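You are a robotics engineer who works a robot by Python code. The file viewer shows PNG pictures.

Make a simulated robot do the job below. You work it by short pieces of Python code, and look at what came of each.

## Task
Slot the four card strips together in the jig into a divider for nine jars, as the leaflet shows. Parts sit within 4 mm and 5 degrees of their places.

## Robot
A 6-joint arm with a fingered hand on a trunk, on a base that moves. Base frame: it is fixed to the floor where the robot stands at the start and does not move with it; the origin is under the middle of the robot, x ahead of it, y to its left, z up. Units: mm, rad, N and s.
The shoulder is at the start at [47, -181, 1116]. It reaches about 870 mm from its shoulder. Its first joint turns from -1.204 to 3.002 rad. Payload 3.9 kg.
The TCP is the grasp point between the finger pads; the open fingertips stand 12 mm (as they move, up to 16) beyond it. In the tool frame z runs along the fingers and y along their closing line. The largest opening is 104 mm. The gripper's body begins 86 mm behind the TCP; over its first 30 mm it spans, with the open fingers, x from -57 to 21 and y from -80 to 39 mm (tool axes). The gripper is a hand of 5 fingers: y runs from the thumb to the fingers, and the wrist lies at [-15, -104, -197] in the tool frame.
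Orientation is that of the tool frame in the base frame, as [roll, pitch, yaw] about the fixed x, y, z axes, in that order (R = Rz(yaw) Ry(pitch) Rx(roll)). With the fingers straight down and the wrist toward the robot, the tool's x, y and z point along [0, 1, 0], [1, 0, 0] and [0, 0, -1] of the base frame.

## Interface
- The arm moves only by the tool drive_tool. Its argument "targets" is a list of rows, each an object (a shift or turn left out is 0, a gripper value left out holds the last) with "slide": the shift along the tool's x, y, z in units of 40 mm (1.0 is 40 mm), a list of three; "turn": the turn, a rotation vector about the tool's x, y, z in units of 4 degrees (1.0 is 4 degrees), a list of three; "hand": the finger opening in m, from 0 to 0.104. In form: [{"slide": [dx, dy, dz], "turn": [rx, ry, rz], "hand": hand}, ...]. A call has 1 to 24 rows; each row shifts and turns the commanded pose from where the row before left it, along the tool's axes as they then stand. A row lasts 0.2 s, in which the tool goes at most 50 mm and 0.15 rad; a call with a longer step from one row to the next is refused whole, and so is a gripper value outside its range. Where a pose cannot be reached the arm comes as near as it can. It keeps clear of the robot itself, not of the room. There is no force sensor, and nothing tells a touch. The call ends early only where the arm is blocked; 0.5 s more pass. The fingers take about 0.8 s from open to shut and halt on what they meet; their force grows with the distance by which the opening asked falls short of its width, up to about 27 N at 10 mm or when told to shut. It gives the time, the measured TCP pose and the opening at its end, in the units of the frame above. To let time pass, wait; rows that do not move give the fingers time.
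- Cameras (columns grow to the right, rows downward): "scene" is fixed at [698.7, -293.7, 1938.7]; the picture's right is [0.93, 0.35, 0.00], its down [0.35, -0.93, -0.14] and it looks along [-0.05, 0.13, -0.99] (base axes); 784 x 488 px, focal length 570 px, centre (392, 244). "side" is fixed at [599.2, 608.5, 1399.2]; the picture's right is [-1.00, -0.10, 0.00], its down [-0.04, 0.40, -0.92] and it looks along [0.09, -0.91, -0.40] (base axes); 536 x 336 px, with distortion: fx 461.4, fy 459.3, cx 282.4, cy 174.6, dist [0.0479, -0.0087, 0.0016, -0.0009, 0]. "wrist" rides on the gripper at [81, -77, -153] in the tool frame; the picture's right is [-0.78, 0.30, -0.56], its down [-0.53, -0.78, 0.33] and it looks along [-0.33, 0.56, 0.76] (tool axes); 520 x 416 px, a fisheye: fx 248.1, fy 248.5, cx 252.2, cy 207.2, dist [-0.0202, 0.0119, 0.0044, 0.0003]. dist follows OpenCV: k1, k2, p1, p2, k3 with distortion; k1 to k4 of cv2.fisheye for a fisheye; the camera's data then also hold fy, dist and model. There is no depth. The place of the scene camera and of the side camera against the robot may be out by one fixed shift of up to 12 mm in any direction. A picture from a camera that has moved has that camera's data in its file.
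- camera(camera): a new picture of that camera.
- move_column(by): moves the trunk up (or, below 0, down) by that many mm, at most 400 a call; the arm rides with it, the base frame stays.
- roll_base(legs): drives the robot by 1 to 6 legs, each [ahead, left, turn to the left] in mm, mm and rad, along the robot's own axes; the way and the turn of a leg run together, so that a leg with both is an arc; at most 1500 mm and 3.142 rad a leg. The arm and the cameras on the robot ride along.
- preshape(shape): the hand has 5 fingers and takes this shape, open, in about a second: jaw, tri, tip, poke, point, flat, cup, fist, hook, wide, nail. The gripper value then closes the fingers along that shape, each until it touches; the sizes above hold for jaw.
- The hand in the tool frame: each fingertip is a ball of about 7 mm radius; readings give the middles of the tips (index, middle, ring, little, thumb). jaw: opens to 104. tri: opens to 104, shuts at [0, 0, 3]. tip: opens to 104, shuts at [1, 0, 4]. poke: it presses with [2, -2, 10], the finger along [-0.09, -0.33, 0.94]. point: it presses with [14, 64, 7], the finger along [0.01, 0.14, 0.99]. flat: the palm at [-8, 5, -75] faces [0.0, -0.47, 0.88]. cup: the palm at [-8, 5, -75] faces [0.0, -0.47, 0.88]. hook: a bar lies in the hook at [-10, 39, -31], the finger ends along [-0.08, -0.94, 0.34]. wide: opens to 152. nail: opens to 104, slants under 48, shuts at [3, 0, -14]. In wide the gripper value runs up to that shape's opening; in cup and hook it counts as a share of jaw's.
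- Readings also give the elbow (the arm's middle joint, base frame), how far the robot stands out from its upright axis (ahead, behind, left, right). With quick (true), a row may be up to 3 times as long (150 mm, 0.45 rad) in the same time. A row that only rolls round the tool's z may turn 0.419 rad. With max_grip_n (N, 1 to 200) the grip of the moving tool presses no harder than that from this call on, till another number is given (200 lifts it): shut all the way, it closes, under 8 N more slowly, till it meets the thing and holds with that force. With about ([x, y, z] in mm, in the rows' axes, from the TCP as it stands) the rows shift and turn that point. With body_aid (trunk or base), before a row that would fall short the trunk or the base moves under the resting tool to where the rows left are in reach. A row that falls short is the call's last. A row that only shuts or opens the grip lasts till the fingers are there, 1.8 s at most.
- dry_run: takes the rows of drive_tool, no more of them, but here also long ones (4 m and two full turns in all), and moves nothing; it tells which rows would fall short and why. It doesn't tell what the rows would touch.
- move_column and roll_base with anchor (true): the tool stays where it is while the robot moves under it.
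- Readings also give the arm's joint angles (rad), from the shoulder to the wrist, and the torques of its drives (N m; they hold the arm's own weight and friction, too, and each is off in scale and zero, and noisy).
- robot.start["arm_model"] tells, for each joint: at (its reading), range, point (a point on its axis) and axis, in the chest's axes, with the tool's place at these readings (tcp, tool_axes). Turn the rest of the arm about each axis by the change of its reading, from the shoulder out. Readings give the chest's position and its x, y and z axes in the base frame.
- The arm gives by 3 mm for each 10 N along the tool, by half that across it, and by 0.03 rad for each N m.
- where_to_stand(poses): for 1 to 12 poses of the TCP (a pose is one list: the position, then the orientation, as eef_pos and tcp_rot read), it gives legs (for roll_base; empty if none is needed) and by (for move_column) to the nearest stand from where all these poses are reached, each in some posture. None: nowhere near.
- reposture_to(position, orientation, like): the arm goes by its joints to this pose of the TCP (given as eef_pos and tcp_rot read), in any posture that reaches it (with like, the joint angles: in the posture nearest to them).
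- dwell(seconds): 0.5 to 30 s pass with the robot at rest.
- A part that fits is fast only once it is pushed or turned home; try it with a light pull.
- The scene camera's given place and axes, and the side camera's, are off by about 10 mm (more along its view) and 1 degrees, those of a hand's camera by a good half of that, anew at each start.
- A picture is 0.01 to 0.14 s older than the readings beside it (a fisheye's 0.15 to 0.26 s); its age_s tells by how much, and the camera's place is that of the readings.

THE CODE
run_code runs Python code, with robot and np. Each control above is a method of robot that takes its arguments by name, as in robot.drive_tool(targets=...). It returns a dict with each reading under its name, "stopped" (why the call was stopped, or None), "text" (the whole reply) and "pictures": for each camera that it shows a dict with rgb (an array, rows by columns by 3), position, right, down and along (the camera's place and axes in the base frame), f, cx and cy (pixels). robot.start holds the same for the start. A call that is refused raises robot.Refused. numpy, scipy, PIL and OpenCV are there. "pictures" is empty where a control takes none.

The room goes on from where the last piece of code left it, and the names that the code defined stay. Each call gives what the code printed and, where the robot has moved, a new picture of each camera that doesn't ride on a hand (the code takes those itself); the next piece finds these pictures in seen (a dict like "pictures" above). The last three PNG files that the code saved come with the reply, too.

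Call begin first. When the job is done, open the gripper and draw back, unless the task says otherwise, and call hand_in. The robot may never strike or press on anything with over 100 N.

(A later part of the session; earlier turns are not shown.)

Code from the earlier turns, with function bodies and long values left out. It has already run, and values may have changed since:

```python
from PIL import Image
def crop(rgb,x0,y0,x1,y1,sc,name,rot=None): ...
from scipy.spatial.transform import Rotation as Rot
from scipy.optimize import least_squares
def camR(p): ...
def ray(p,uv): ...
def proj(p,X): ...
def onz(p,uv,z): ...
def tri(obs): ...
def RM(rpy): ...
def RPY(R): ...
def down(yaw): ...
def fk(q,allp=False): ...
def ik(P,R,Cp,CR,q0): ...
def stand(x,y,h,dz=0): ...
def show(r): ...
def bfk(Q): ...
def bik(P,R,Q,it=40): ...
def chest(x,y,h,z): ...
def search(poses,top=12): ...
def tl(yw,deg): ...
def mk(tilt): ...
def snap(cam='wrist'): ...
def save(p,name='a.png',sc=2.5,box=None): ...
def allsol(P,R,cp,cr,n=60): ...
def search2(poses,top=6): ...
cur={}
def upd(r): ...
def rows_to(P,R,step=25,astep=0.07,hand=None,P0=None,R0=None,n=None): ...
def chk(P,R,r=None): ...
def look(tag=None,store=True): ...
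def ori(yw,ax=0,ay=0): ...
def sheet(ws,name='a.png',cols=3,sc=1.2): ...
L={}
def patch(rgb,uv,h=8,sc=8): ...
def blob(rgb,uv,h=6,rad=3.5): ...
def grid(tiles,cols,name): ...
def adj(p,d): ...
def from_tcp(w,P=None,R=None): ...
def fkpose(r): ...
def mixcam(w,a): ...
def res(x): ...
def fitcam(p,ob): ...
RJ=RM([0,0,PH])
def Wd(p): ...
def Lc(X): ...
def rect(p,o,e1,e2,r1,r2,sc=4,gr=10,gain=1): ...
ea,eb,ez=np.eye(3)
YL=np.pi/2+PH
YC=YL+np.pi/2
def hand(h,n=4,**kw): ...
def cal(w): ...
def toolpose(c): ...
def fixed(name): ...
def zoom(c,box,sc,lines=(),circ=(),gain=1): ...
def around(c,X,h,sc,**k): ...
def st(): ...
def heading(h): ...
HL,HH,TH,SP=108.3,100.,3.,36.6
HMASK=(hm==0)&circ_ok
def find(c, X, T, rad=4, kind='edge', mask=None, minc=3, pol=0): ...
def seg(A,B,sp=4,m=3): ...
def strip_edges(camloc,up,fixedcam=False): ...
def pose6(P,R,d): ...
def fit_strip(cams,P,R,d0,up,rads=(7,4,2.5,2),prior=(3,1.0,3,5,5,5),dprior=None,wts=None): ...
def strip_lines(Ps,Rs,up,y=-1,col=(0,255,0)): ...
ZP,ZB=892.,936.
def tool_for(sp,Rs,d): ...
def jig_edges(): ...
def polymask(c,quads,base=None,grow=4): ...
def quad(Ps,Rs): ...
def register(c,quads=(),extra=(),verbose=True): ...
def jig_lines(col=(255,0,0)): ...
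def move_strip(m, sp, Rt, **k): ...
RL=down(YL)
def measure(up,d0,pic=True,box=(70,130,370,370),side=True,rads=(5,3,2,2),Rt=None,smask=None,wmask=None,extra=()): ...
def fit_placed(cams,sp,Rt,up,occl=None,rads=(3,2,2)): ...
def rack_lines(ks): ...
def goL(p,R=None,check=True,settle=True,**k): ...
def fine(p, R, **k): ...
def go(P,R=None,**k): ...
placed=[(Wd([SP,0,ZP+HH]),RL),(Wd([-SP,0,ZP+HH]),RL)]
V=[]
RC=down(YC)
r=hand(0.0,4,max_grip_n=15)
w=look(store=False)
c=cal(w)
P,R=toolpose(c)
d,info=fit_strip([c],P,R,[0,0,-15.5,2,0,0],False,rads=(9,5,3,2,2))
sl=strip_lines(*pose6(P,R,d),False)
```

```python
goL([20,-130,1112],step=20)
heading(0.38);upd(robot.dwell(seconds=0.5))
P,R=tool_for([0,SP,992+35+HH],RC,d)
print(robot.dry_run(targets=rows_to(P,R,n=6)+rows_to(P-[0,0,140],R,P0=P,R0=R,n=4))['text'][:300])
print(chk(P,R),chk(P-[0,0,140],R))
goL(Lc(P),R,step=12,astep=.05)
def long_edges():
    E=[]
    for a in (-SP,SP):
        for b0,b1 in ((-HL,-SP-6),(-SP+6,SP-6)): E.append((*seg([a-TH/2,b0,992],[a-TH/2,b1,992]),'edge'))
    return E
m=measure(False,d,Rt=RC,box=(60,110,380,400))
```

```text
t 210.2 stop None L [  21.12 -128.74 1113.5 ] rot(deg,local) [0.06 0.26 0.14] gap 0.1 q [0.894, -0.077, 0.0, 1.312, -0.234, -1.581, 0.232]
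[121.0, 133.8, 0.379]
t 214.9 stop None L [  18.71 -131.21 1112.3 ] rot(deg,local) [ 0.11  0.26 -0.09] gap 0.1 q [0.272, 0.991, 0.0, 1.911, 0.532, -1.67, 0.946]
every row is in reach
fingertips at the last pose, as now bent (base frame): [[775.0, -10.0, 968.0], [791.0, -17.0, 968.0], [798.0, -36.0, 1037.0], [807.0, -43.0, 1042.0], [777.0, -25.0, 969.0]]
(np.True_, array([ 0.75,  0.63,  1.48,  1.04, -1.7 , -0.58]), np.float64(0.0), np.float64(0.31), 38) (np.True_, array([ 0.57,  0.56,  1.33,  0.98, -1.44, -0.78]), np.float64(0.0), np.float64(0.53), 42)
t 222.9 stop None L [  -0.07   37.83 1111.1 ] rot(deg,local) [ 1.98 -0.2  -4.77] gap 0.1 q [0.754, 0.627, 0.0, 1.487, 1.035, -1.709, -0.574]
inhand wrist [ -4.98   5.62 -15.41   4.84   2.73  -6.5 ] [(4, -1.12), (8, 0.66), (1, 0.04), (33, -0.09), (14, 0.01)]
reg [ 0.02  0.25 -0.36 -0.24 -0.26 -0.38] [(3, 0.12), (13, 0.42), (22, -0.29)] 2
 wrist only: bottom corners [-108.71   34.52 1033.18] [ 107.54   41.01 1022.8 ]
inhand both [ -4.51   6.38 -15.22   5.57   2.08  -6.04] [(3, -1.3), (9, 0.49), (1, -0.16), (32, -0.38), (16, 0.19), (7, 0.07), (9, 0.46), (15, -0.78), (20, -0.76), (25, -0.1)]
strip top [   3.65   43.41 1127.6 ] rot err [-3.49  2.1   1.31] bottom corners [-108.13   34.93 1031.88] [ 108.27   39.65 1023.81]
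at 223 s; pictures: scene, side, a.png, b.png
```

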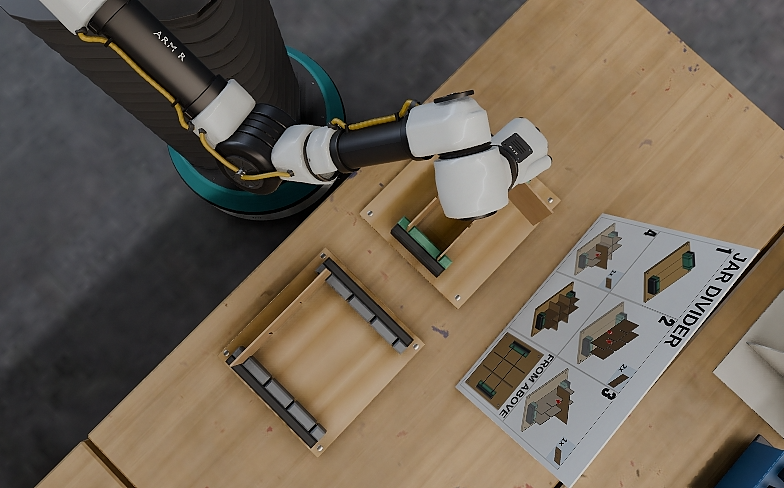

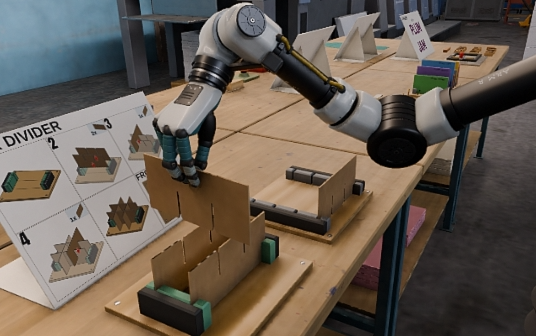

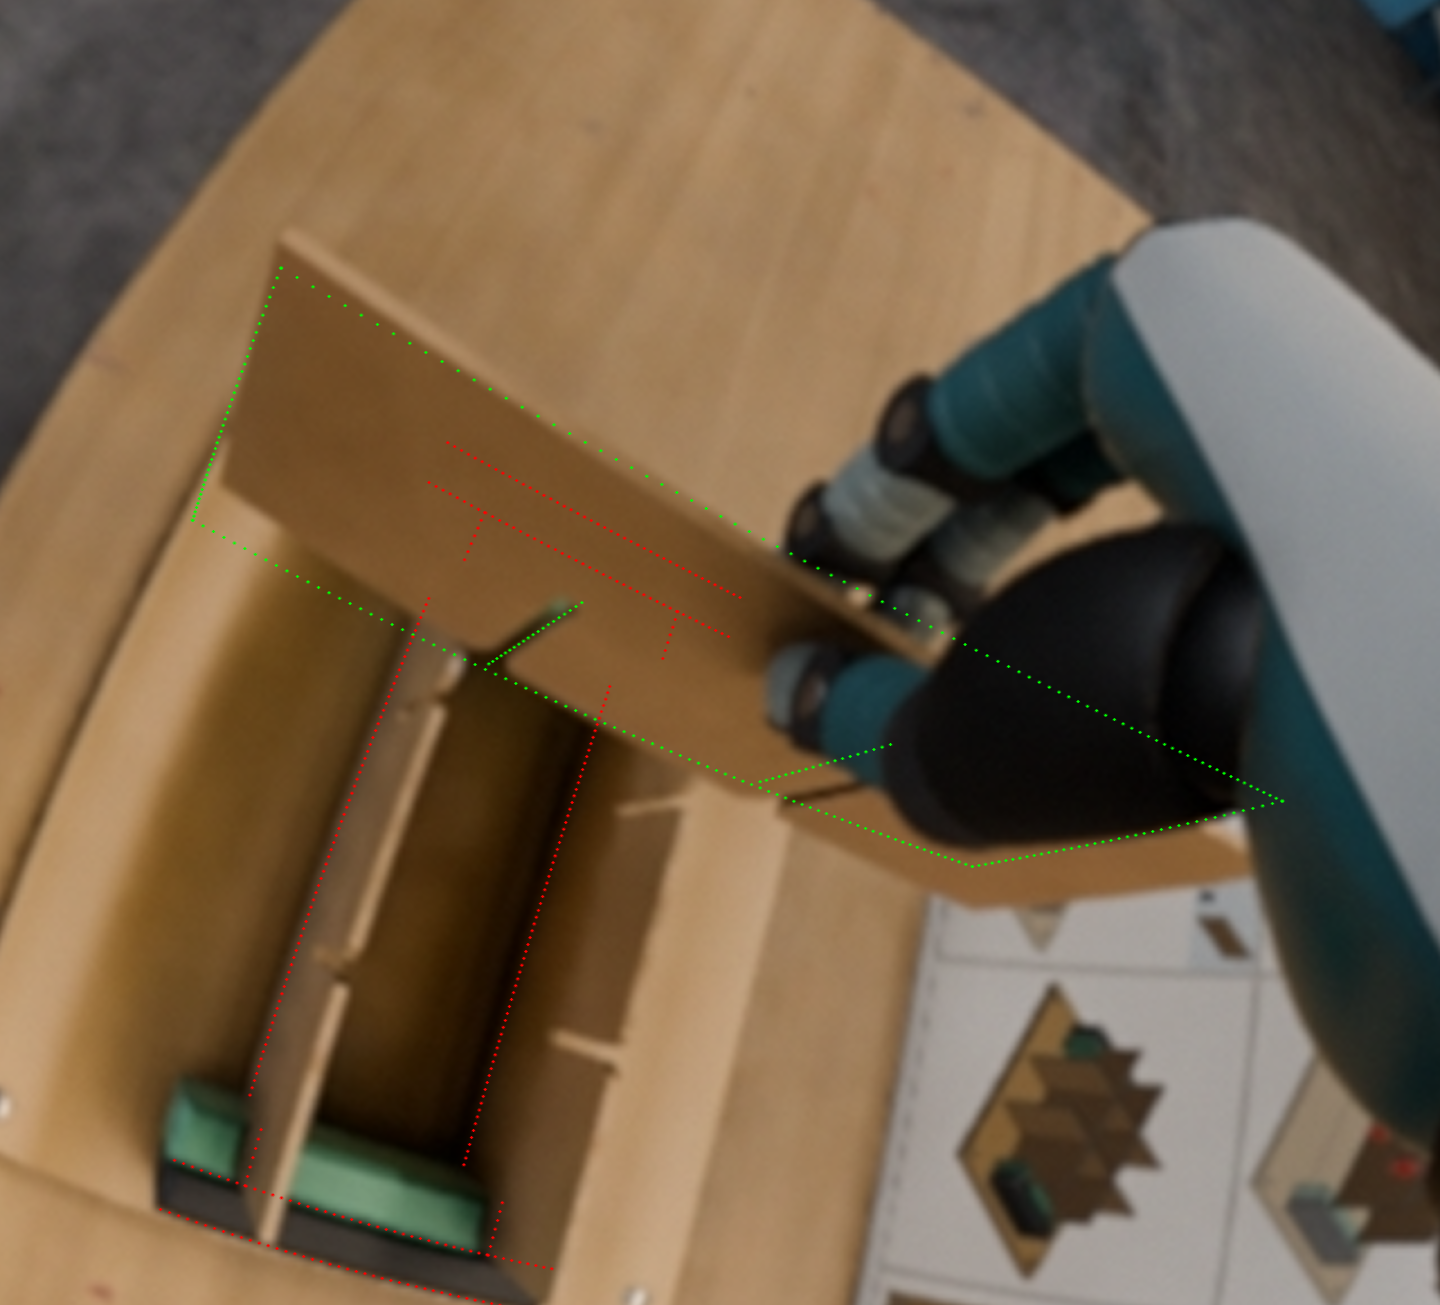

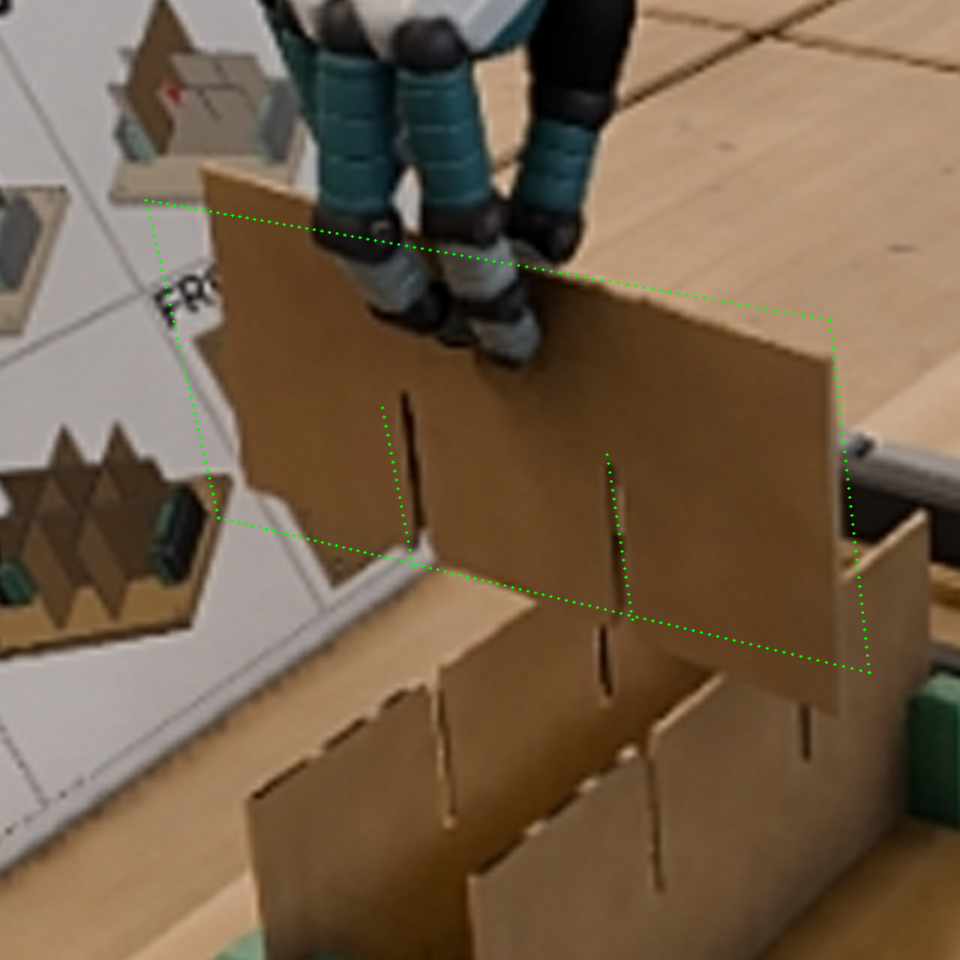

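```python
def score(cams,P,R,d,up):
    Ps,Rs=pose6(P,R,d);s_=0
    for c in cams:
        isw=c.get('model')=='fisheye'
        for X,T,kind in strip_edges(Rs.T@(c['position']-Ps),up,not isw):
            i,uv,n,g=find(c,X@Rs.T+Ps,T@Rs.T,2,kind,c.get('mask',HMASK if isw else None))
            if len(i): s_+=(np.abs(((proj(c,X[i]@Rs.T+Ps)-uv)*n).sum(1))<.8).sum()
    return s_
def multi(cams,P,R,d0,up):
    best=None
    for yw in (0,-3,3,-6,6,9,-9):
        dd=np.array(d0,float);dd[5]+=yw
        d,info=fit_strip(cams,P,R,dd,up,rads=(6,3,2),dprior=dd,prior=(1.5,.7,1.5,4,2,4));s_=score(cams,P,R,d,up)
        if best is None or s_>best[0]: best=(s_,d)
    return best
b=multi([m['c']],m['P'],m['R'],d,False);print(b,cur['r']['fingertips'])
m=measure(False,b[1],Rt=RC,box=(60,110,380,400))
```

```text
(np.int64(124), array([ -1.28,   0.71, -14.66,   2.92,  -0.69,   0.55])) [[9.0, 6.5, 4.0], [-10.9, 6.4, 2.8], [-25.7, -4.4, -64.5], [-37.4, -5.9, -70.1], [0.1, -6.4, 2.7]]
inhand wrist [ -1.25   0.73 -14.63   2.93  -0.71   0.56] [(16, -0.09), (14, 0.27), (14, -0.06), (30, 0.01), (30, -0.02), (24, -0.0)]
reg [ 0.03  0.28 -0.32 -0.25 -0.17 -0.35] [(3, 0.11), (13, 0.47), (22, -0.31)] 2
 wrist only: bottom corners [-106.66   46.32 1025.42] [ 108.98   26.15 1028.19]
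inhand both [ -1.26   0.5  -15.22   2.89  -0.74   0.53] [(16, -0.04), (14, 0.27), (14, -0.09), (29, -0.16), (30, 0.07), (23, 0.03), (7, 0.3), (11, 0.2), (12, 0.07), (31, 0.73), (33, -0.2), (50, -0.04)]
strip top [   0.03   37.73 1127.37] rot err [-0.92 -0.72 -5.32] bottom corners [-106.62   46.08 1025.95] [ 109.03   26.03 1028.82]
at 224 s; pictures: scene, side, a.png, b.png
```

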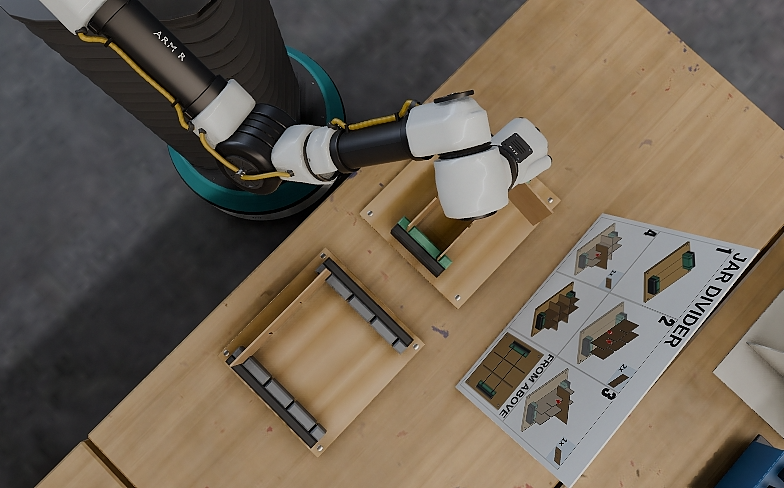

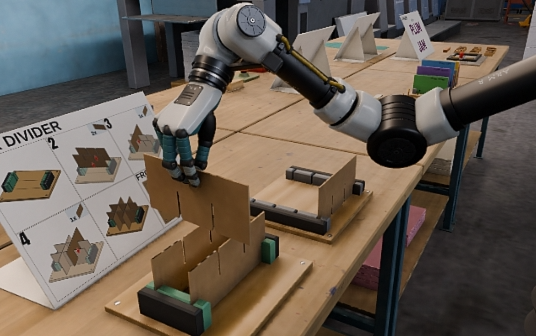

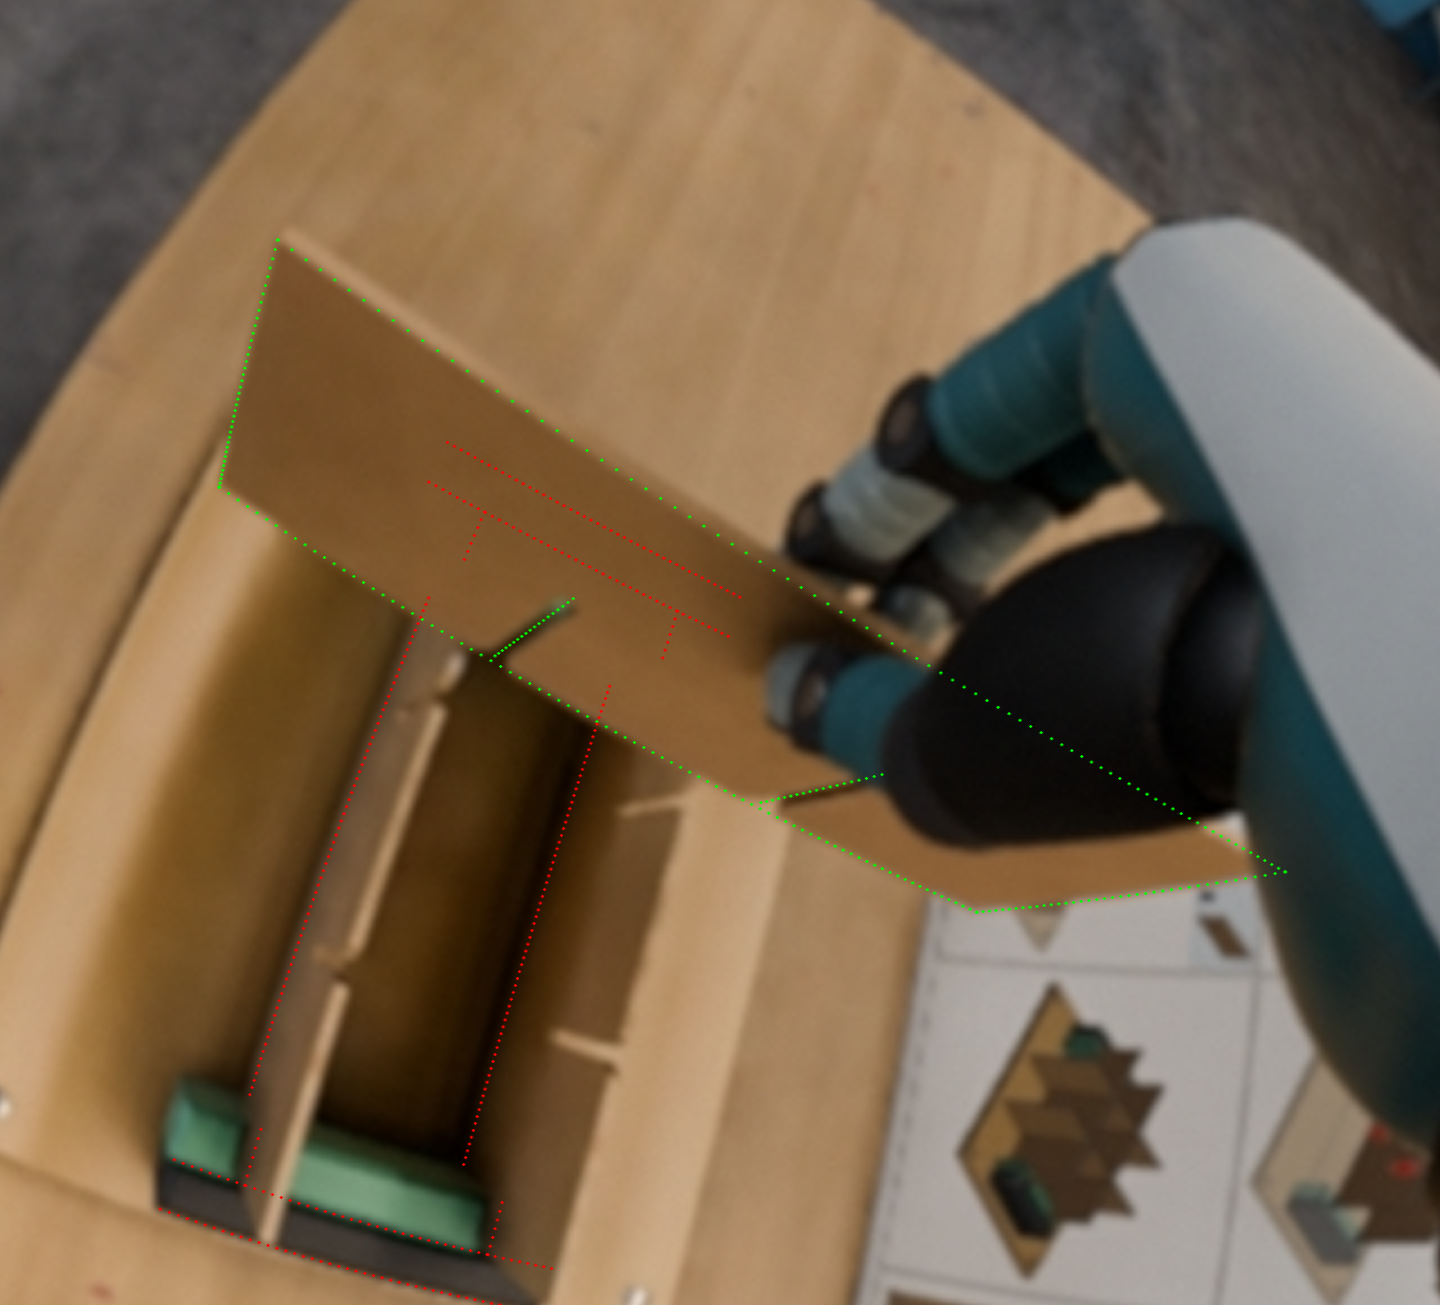

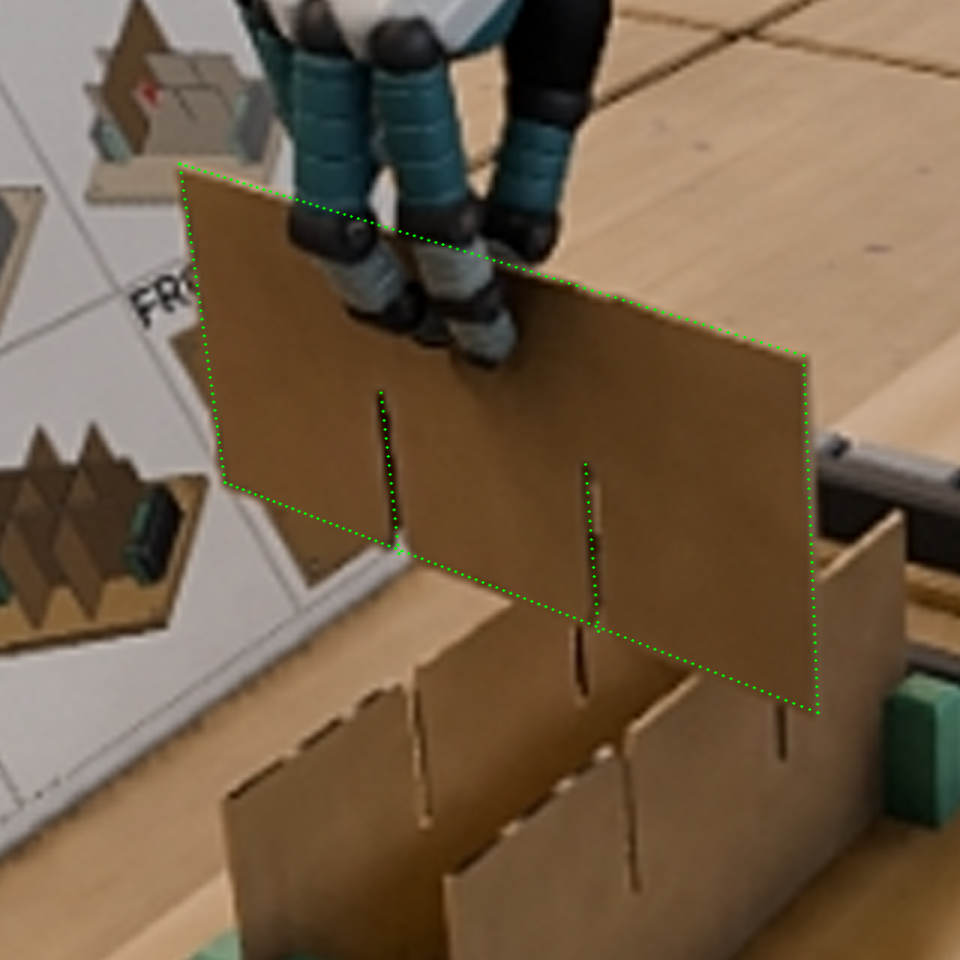

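```python
def long_edges():
    E=[]
    for b0,b1 in ((-HL,-SP-6),(-SP+6,SP-6)):
        E.append((*seg([-36.3,b0,992],[-36.3,b1,992]),'bright'))
        E.append((*seg([36.5-TH/2,b0,992],[36.5-TH/2,b1,992]),'edge'))
    return E
def register(c,quads=(),extra=(),verbose=True):
    m=polymask(c,quads,HMASK);m2=polymask(c,list(quads)[:1],HMASK);ob=[];so=[]
    for (X,T,kind),mm in [(e,m) for e in jig_edges()]+[(e,m2) for e in extra]:
        X=Wd(X);i,uv,n,g=find(c,X,T@RJ.T,2.5,kind,mm,minc=6)
        if len(i): ob.append((X[i],uv,n))
    for k in ('JA','JB','JC','JD'):
        uv=proj(c,L[k]);b=blob(c['rgb'],uv,4,4)
        if b is not None and b[1]>.06 and m[int(uv[1]),int(uv[0])]: so.append((L[k],b[0]))
    def f(d):
        q=adj(c,d)
        return np.concatenate([((proj(q,X)-uv)*n).sum(1)/.35/np.sqrt(max(1,len(X)/4)) for X,uv,n in ob]+[(proj(q,X)-uv)/.4 for X,uv in so]+[d/[.6,.6,.6,1.3,1.3,1.3]])
    o=least_squares(f,np.zeros(6),loss='soft_l1',f_scale=1.5);q=adj(c,o.x)
    if verbose: print('reg',o.x,[(len(X),round(float(np.median(((proj(q,X)-uv)*n).sum(1))),2)) for X,uv,n in ob],len(so))
    return q
def long_lines():
    ln=[([a,-HL,992],[a,HL,992]) for a in (-SP,SP)]+[([a,b,992],[a,b,942]) for a in (-SP,SP) for b in (-SP,SP)]
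    return [(Wd(a),Wd(b),(255,0,0)) for a,b in ln]
def measX(d0,pic=True,side=True,ms=True,wm=None):
    w=look(store=False);c=cal(w);P,R=toolpose(c)
    if wm is not None: c['mask']=polymask(c,wm,HMASK,2)
    if ms: sc_,d0=multi([c],P,R,d0,False)
    d,info=fit_strip([c],P,R,d0,False,rads=(3,2),dprior=d0,prior=(1.5,.7,1.5,4,1.5,4));print('inhand wrist',d,info)
    c=register(c,[quad(*pose6(P,R,d))]+[quad(*p) for p in placed],long_edges());P,R=toolpose(c);dc=fixed('side')
    Ps,Rs=pose6(P,R,d);print(' wrist only: mouths',Lc(Ps+Rs@[SP,0,HH]),Lc(Ps+Rs@[-SP,0,HH]))
    if side:
        d,info=fit_strip([c,dc],P,R,d,False,rads=(2.5,2),dprior=d,prior=(1.5,.7,1.5,4,1.5,4),wts=[1,.6]);print('inhand both',d,info)
    Ps,Rs=pose6(P,R,d)
    err=np.degrees(Rot.from_matrix(RJ.T@Rs@RC.T@RJ).as_rotvec())
    print('strip top',Lc(Ps),'rot err',err,'mouths',Lc(Ps+Rs@[SP,0,HH]),Lc(Ps+Rs@[-SP,0,HH]))
    if pic:
        sl=strip_lines(Ps,Rs,False)
        Image.fromarray(zoom(c,(90,140,360,370),5.5,lines=sl+long_lines())).save('a.png')
        Image.fromarray(around(dc,Ps-[0,0,70],70,8,lines=sl+long_lines())).save('b.png')
    return dict(w=w,c=c,P=P,R=R,d=d,Ps=Ps,Rs=Rs,dc=dc)
move_strip(m,[0,SP,992+9+HH],RC,step=4,astep=.01)
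m=measX(m['d'])
```

```text
t 226.9 stop None L [  -1.23   36.23 1085.3 ] rot(deg,local) [2.9  0.42 0.66] gap 0.1 q [0.74, 0.627, 0.0, 1.414, 1.089, -1.688, -0.705]
inhand wrist [ -1.72   0.06 -15.86   2.43   0.07  -0.81] [(15, -0.11), (14, 0.23), (15, -0.03), (30, -0.0), (30, 0.01), (22, 0.02)]
reg [ 0.41  0.2  -0.22 -0.08  0.4  -1.21] [(3, 0.13), (14, 0.41), (23, -0.42), (16, -0.13), (16, 0.14), (15, -0.06), (15, 0.13)] 1
 wrist only: mouths [ -36.45   35.67 1002.01] [  36.72   37.69 1001.52]
inhand both [ -1.24   0.37 -15.12   2.52  -0.2   -0.6 ] [(15, -0.27), (14, 0.19), (15, 0.07), (30, -0.01), (30, 0.1), (23, -0.03), (16, 0.18), (15, 0.01), (12, 0.03), (31, 0.65), (32, -0.12), (52, -0.16)]
strip top [   0.34   36.29 1101.04] rot err [0.33 0.12 1.37] mouths [ -36.48   36.   1001.12] [  36.7    37.75 1000.97]
at 227 s; pictures: scene, side, a.png, b.png
```

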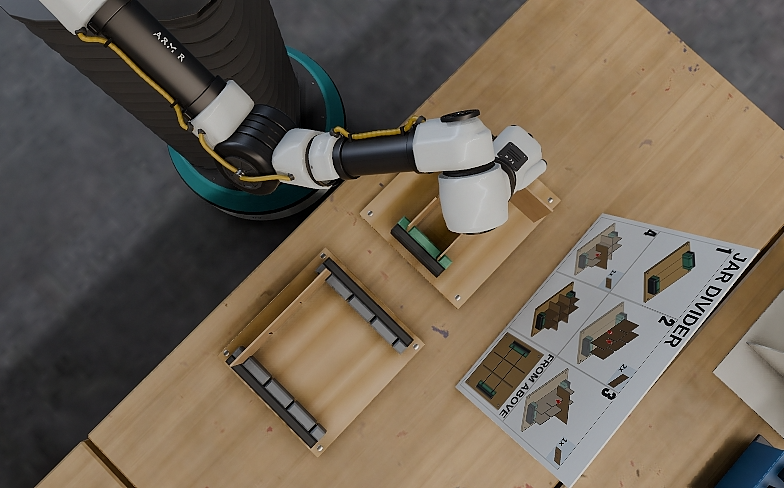

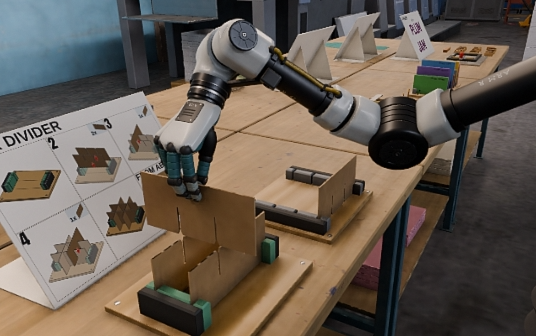

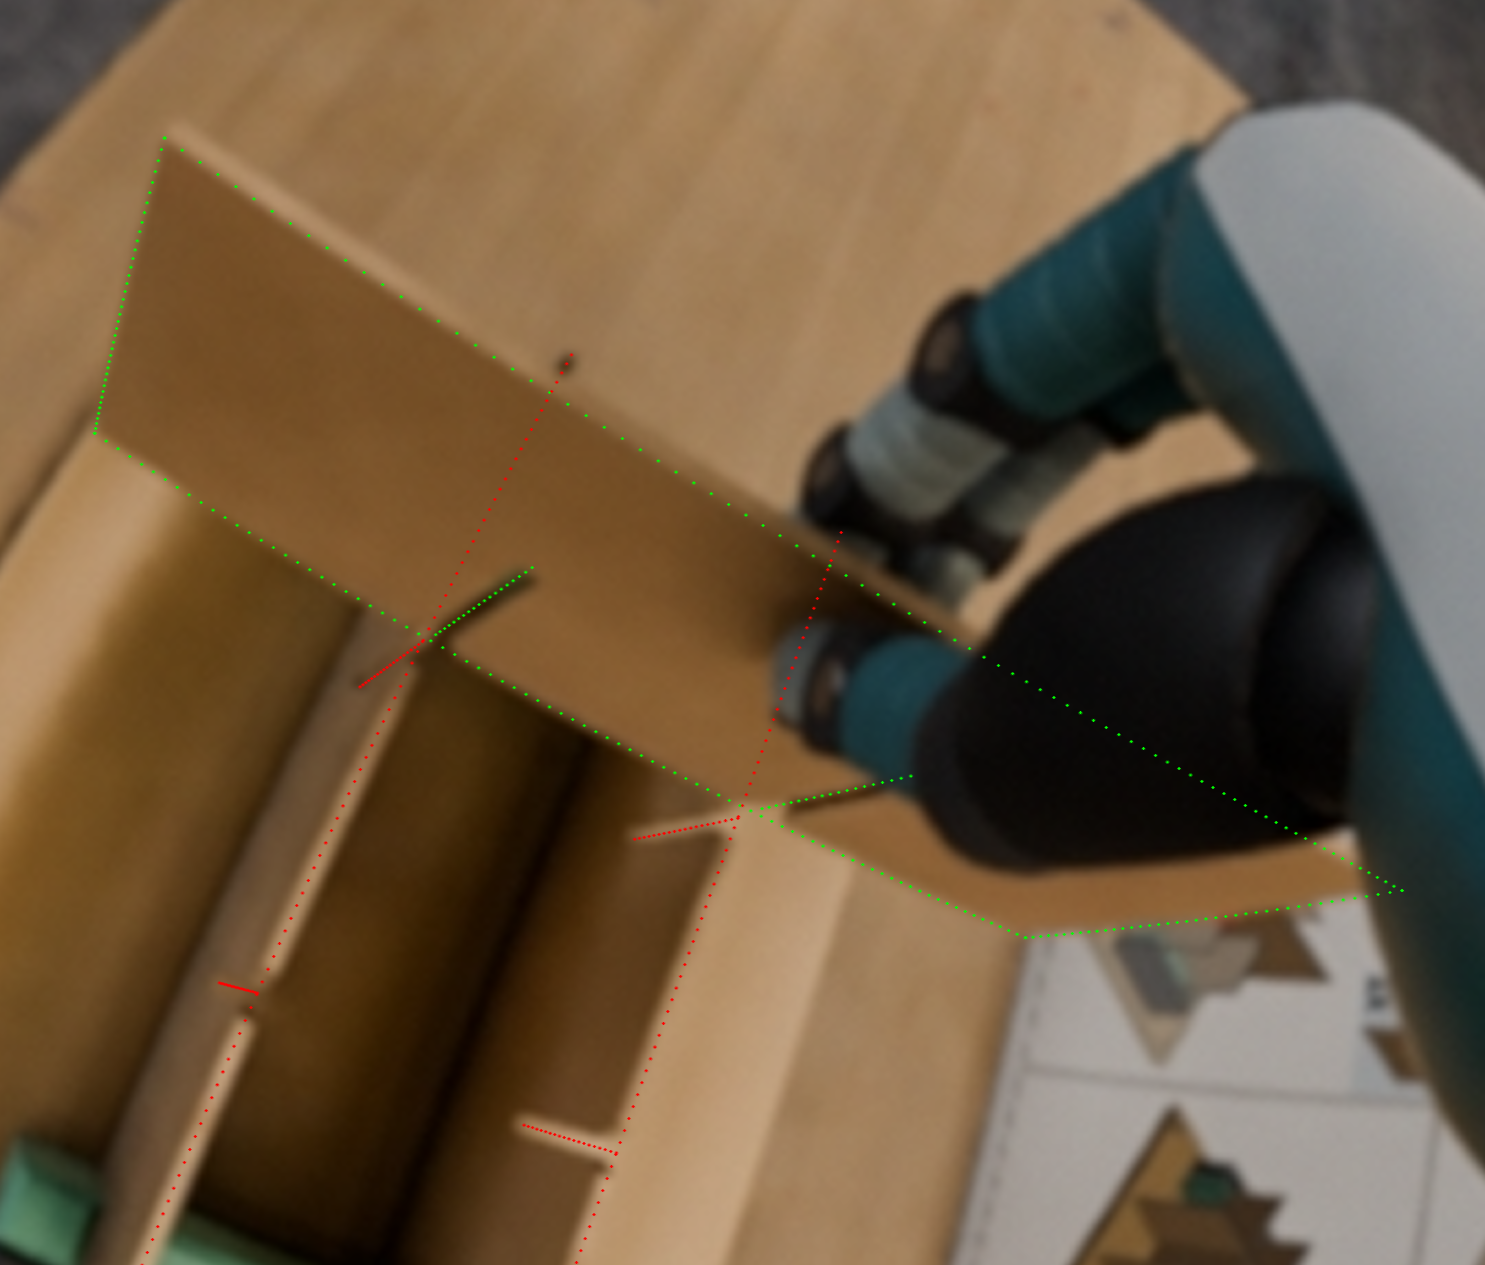

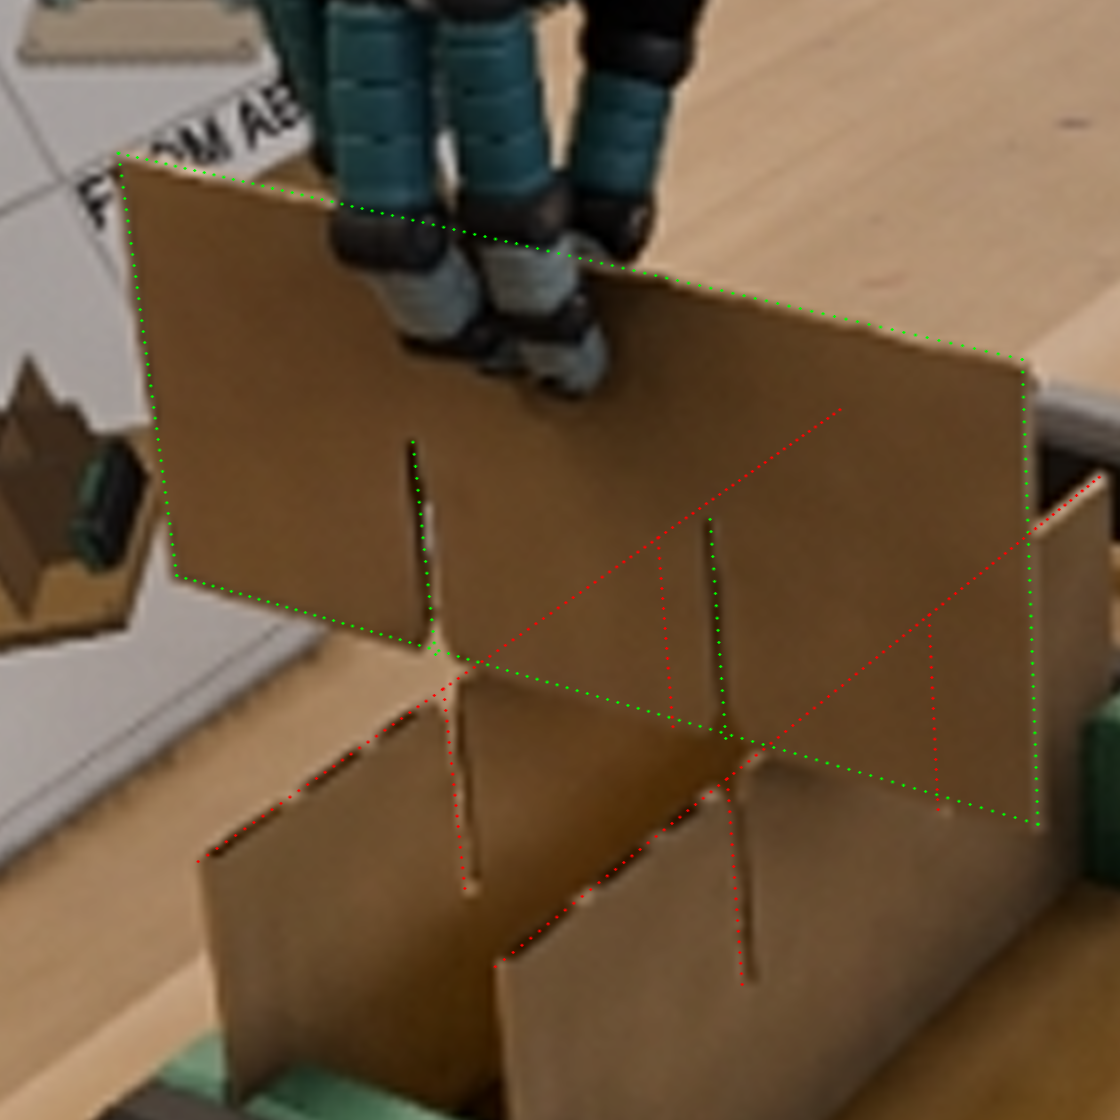

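```python
move_strip(m,[0,SP-.1,992+5+HH],RC,step=1,astep=.005)
m=measX(m['d'],pic=False)
e=[Lc(m['Ps']+m['Rs']@[sx*SP,0,HH])[:2]-[-sx*SP,SP] for sx in (1,-1)];print(e)
if np.abs(e).max()<1.6:
    move_strip(m,[0,SP-.1,992-15+HH],RC,step=2,astep=.005)
    m=measX(m['d'])
```

```text
t 229.1 stop None L [   0.23   36.65 1082.6 ] rot(deg,local) [ 2.44  0.22 -0.31] gap 0.1 q [0.726, 0.625, 0.0, 1.428, 1.075, -1.677, -0.691]
inhand wrist [ -1.35  -0.04 -16.01   2.32   0.79  -2.43] [(16, -0.07), (15, 0.26), (15, 0.02), (30, 0.01), (29, -0.0), (23, -0.01)]
reg [-0.17  0.03 -0.2   0.25 -0.6   0.25] [(4, 0.19), (14, 0.39), (23, -0.41), (16, -0.05), (16, 0.03), (15, 0.03), (15, 0.08)] 2
 wrist only: mouths [-38.28  34.92 999.44] [ 34.86  37.75 998.19]
inhand both [ -0.67   0.49 -14.7    2.48   0.43  -2.16] [(16, -0.32), (15, 0.22), (15, 0.07), (30, 0.02), (29, 0.11), (23, -0.02), (16, 0.25), (15, 0.04), (13, -0.04), (33, 0.65), (33, 0.24), (53, -0.25)]
strip top [  -0.68   36.71 1097.51] rot err [-0.02  0.62  1.94] mouths [-38.34  35.42 997.92] [ 34.81  37.9  997.12]
[array([-1.74, -1.18]), array([-1.79,  1.3 ])]
at 230 s; pictures: scene, side
```

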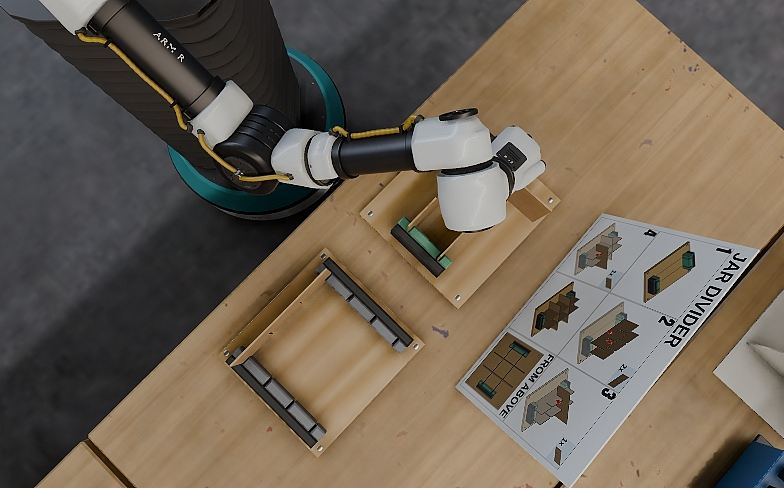

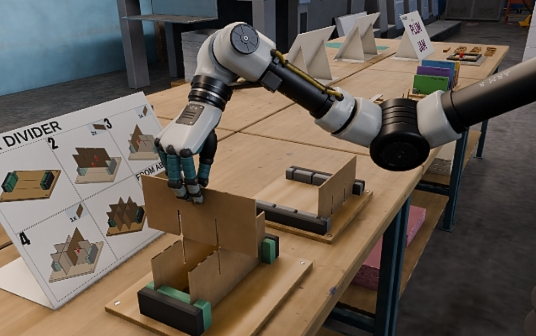

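```python
for it in range(3):
    move_strip(m,[0,SP-.1,992+4+HH],RC,step=1,astep=.006)
    m=measX(m['d'],pic=False)
    e=[Lc(m['Ps']+m['Rs']@[sx*SP,0,HH])[:2]-[-sx*SP,SP] for sx in (1,-1)];print(e)
    if np.abs(e).max()<1.5:
        goL(Lc(cur['P'])+[-np.mean(e,0)[0]*.5,-np.mean(e,0)[1]*.5,-19],step=2.5)
        m=measX(m['d']);break
```

```text
t 231.6 stop None L [   0.3    36.24 1079.  ] rot(deg,local) [ 2.61 -0.23 -2.54] gap 0.1 q [0.703, 0.627, 0.0, 1.456, 1.058, -1.653, -0.651]
inhand wrist [ -0.65   0.38 -15.18   2.37   0.34  -1.66] [(16, -0.11), (15, 0.29), (15, 0.04), (30, 0.02), (28, 0.03), (24, -0.04)]
reg [ 0.72 -0.38 -0.55  0.52  0.03 -0.62] [(3, 0.16), (13, 0.36), (22, -0.34), (16, -0.08), (16, 0.2), (15, -0.08), (15, 0.18)] 2
 wrist only: mouths [-37.31  37.12 995.62] [ 35.88  36.03 995.34]
inhand both [ -0.43   0.48 -14.91   2.42   0.24  -1.57] [(16, -0.23), (15, 0.25), (15, 0.06), (30, -0.05), (28, 0.12), (24, -0.0), (16, 0.24), (15, 0.16), (8, 0.19), (32, 0.7), (33, 0.26), (50, -0.15)]
strip top [  -0.56   36.37 1095.21] rot err [ 0.13  0.12 -0.95] mouths [-37.36  37.21 995.29] [ 35.83  36.   995.13]
[array([-0.76,  0.61]), array([-0.77, -0.6 ])]
t 234.6 stop None L [  -0.19   36.36 1060.8 ] rot(deg,local) [ 2.61 -0.23 -2.54] gap 0.1 q [0.675, 0.618, 0.0, 1.44, 1.049, -1.618, -0.675]
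inhand wrist [ -0.82   0.26 -15.35   2.29   0.48  -1.71] [(15, -0.08), (15, 0.27), (15, -0.01), (30, -0.12), (31, -0.01), (23, -0.03)]
reg [-0.24  0.54  0.57  0.26 -1.09  0.45] [(4, 0.29), (14, 0.4), (18, -0.57), (16, 0.2), (15, -0.08), (14, 0.08), (14, -0.11)] 1
 wrist only: mouths [-36.62  37.45 976.05] [ 36.57  36.35 975.65]
inhand both [ -0.72   0.25 -15.25   2.31   0.49  -1.64] [(16, -0.21), (15, 0.2), (15, 0.02), (30, -0.19), (31, 0.07), (24, 0.01), (14, 0.45), (11, 0.16), (6, -0.09), (33, 0.86), (33, -0.19), (52, -0.31)]
strip top [   0.41   36.43 1075.74] rot err [ 0.25  0.32 -0.93] mouths [-36.74  37.46 975.95] [ 36.45  36.28 975.53]
at 235 s; pictures: scene, side, a.png, b.png
```

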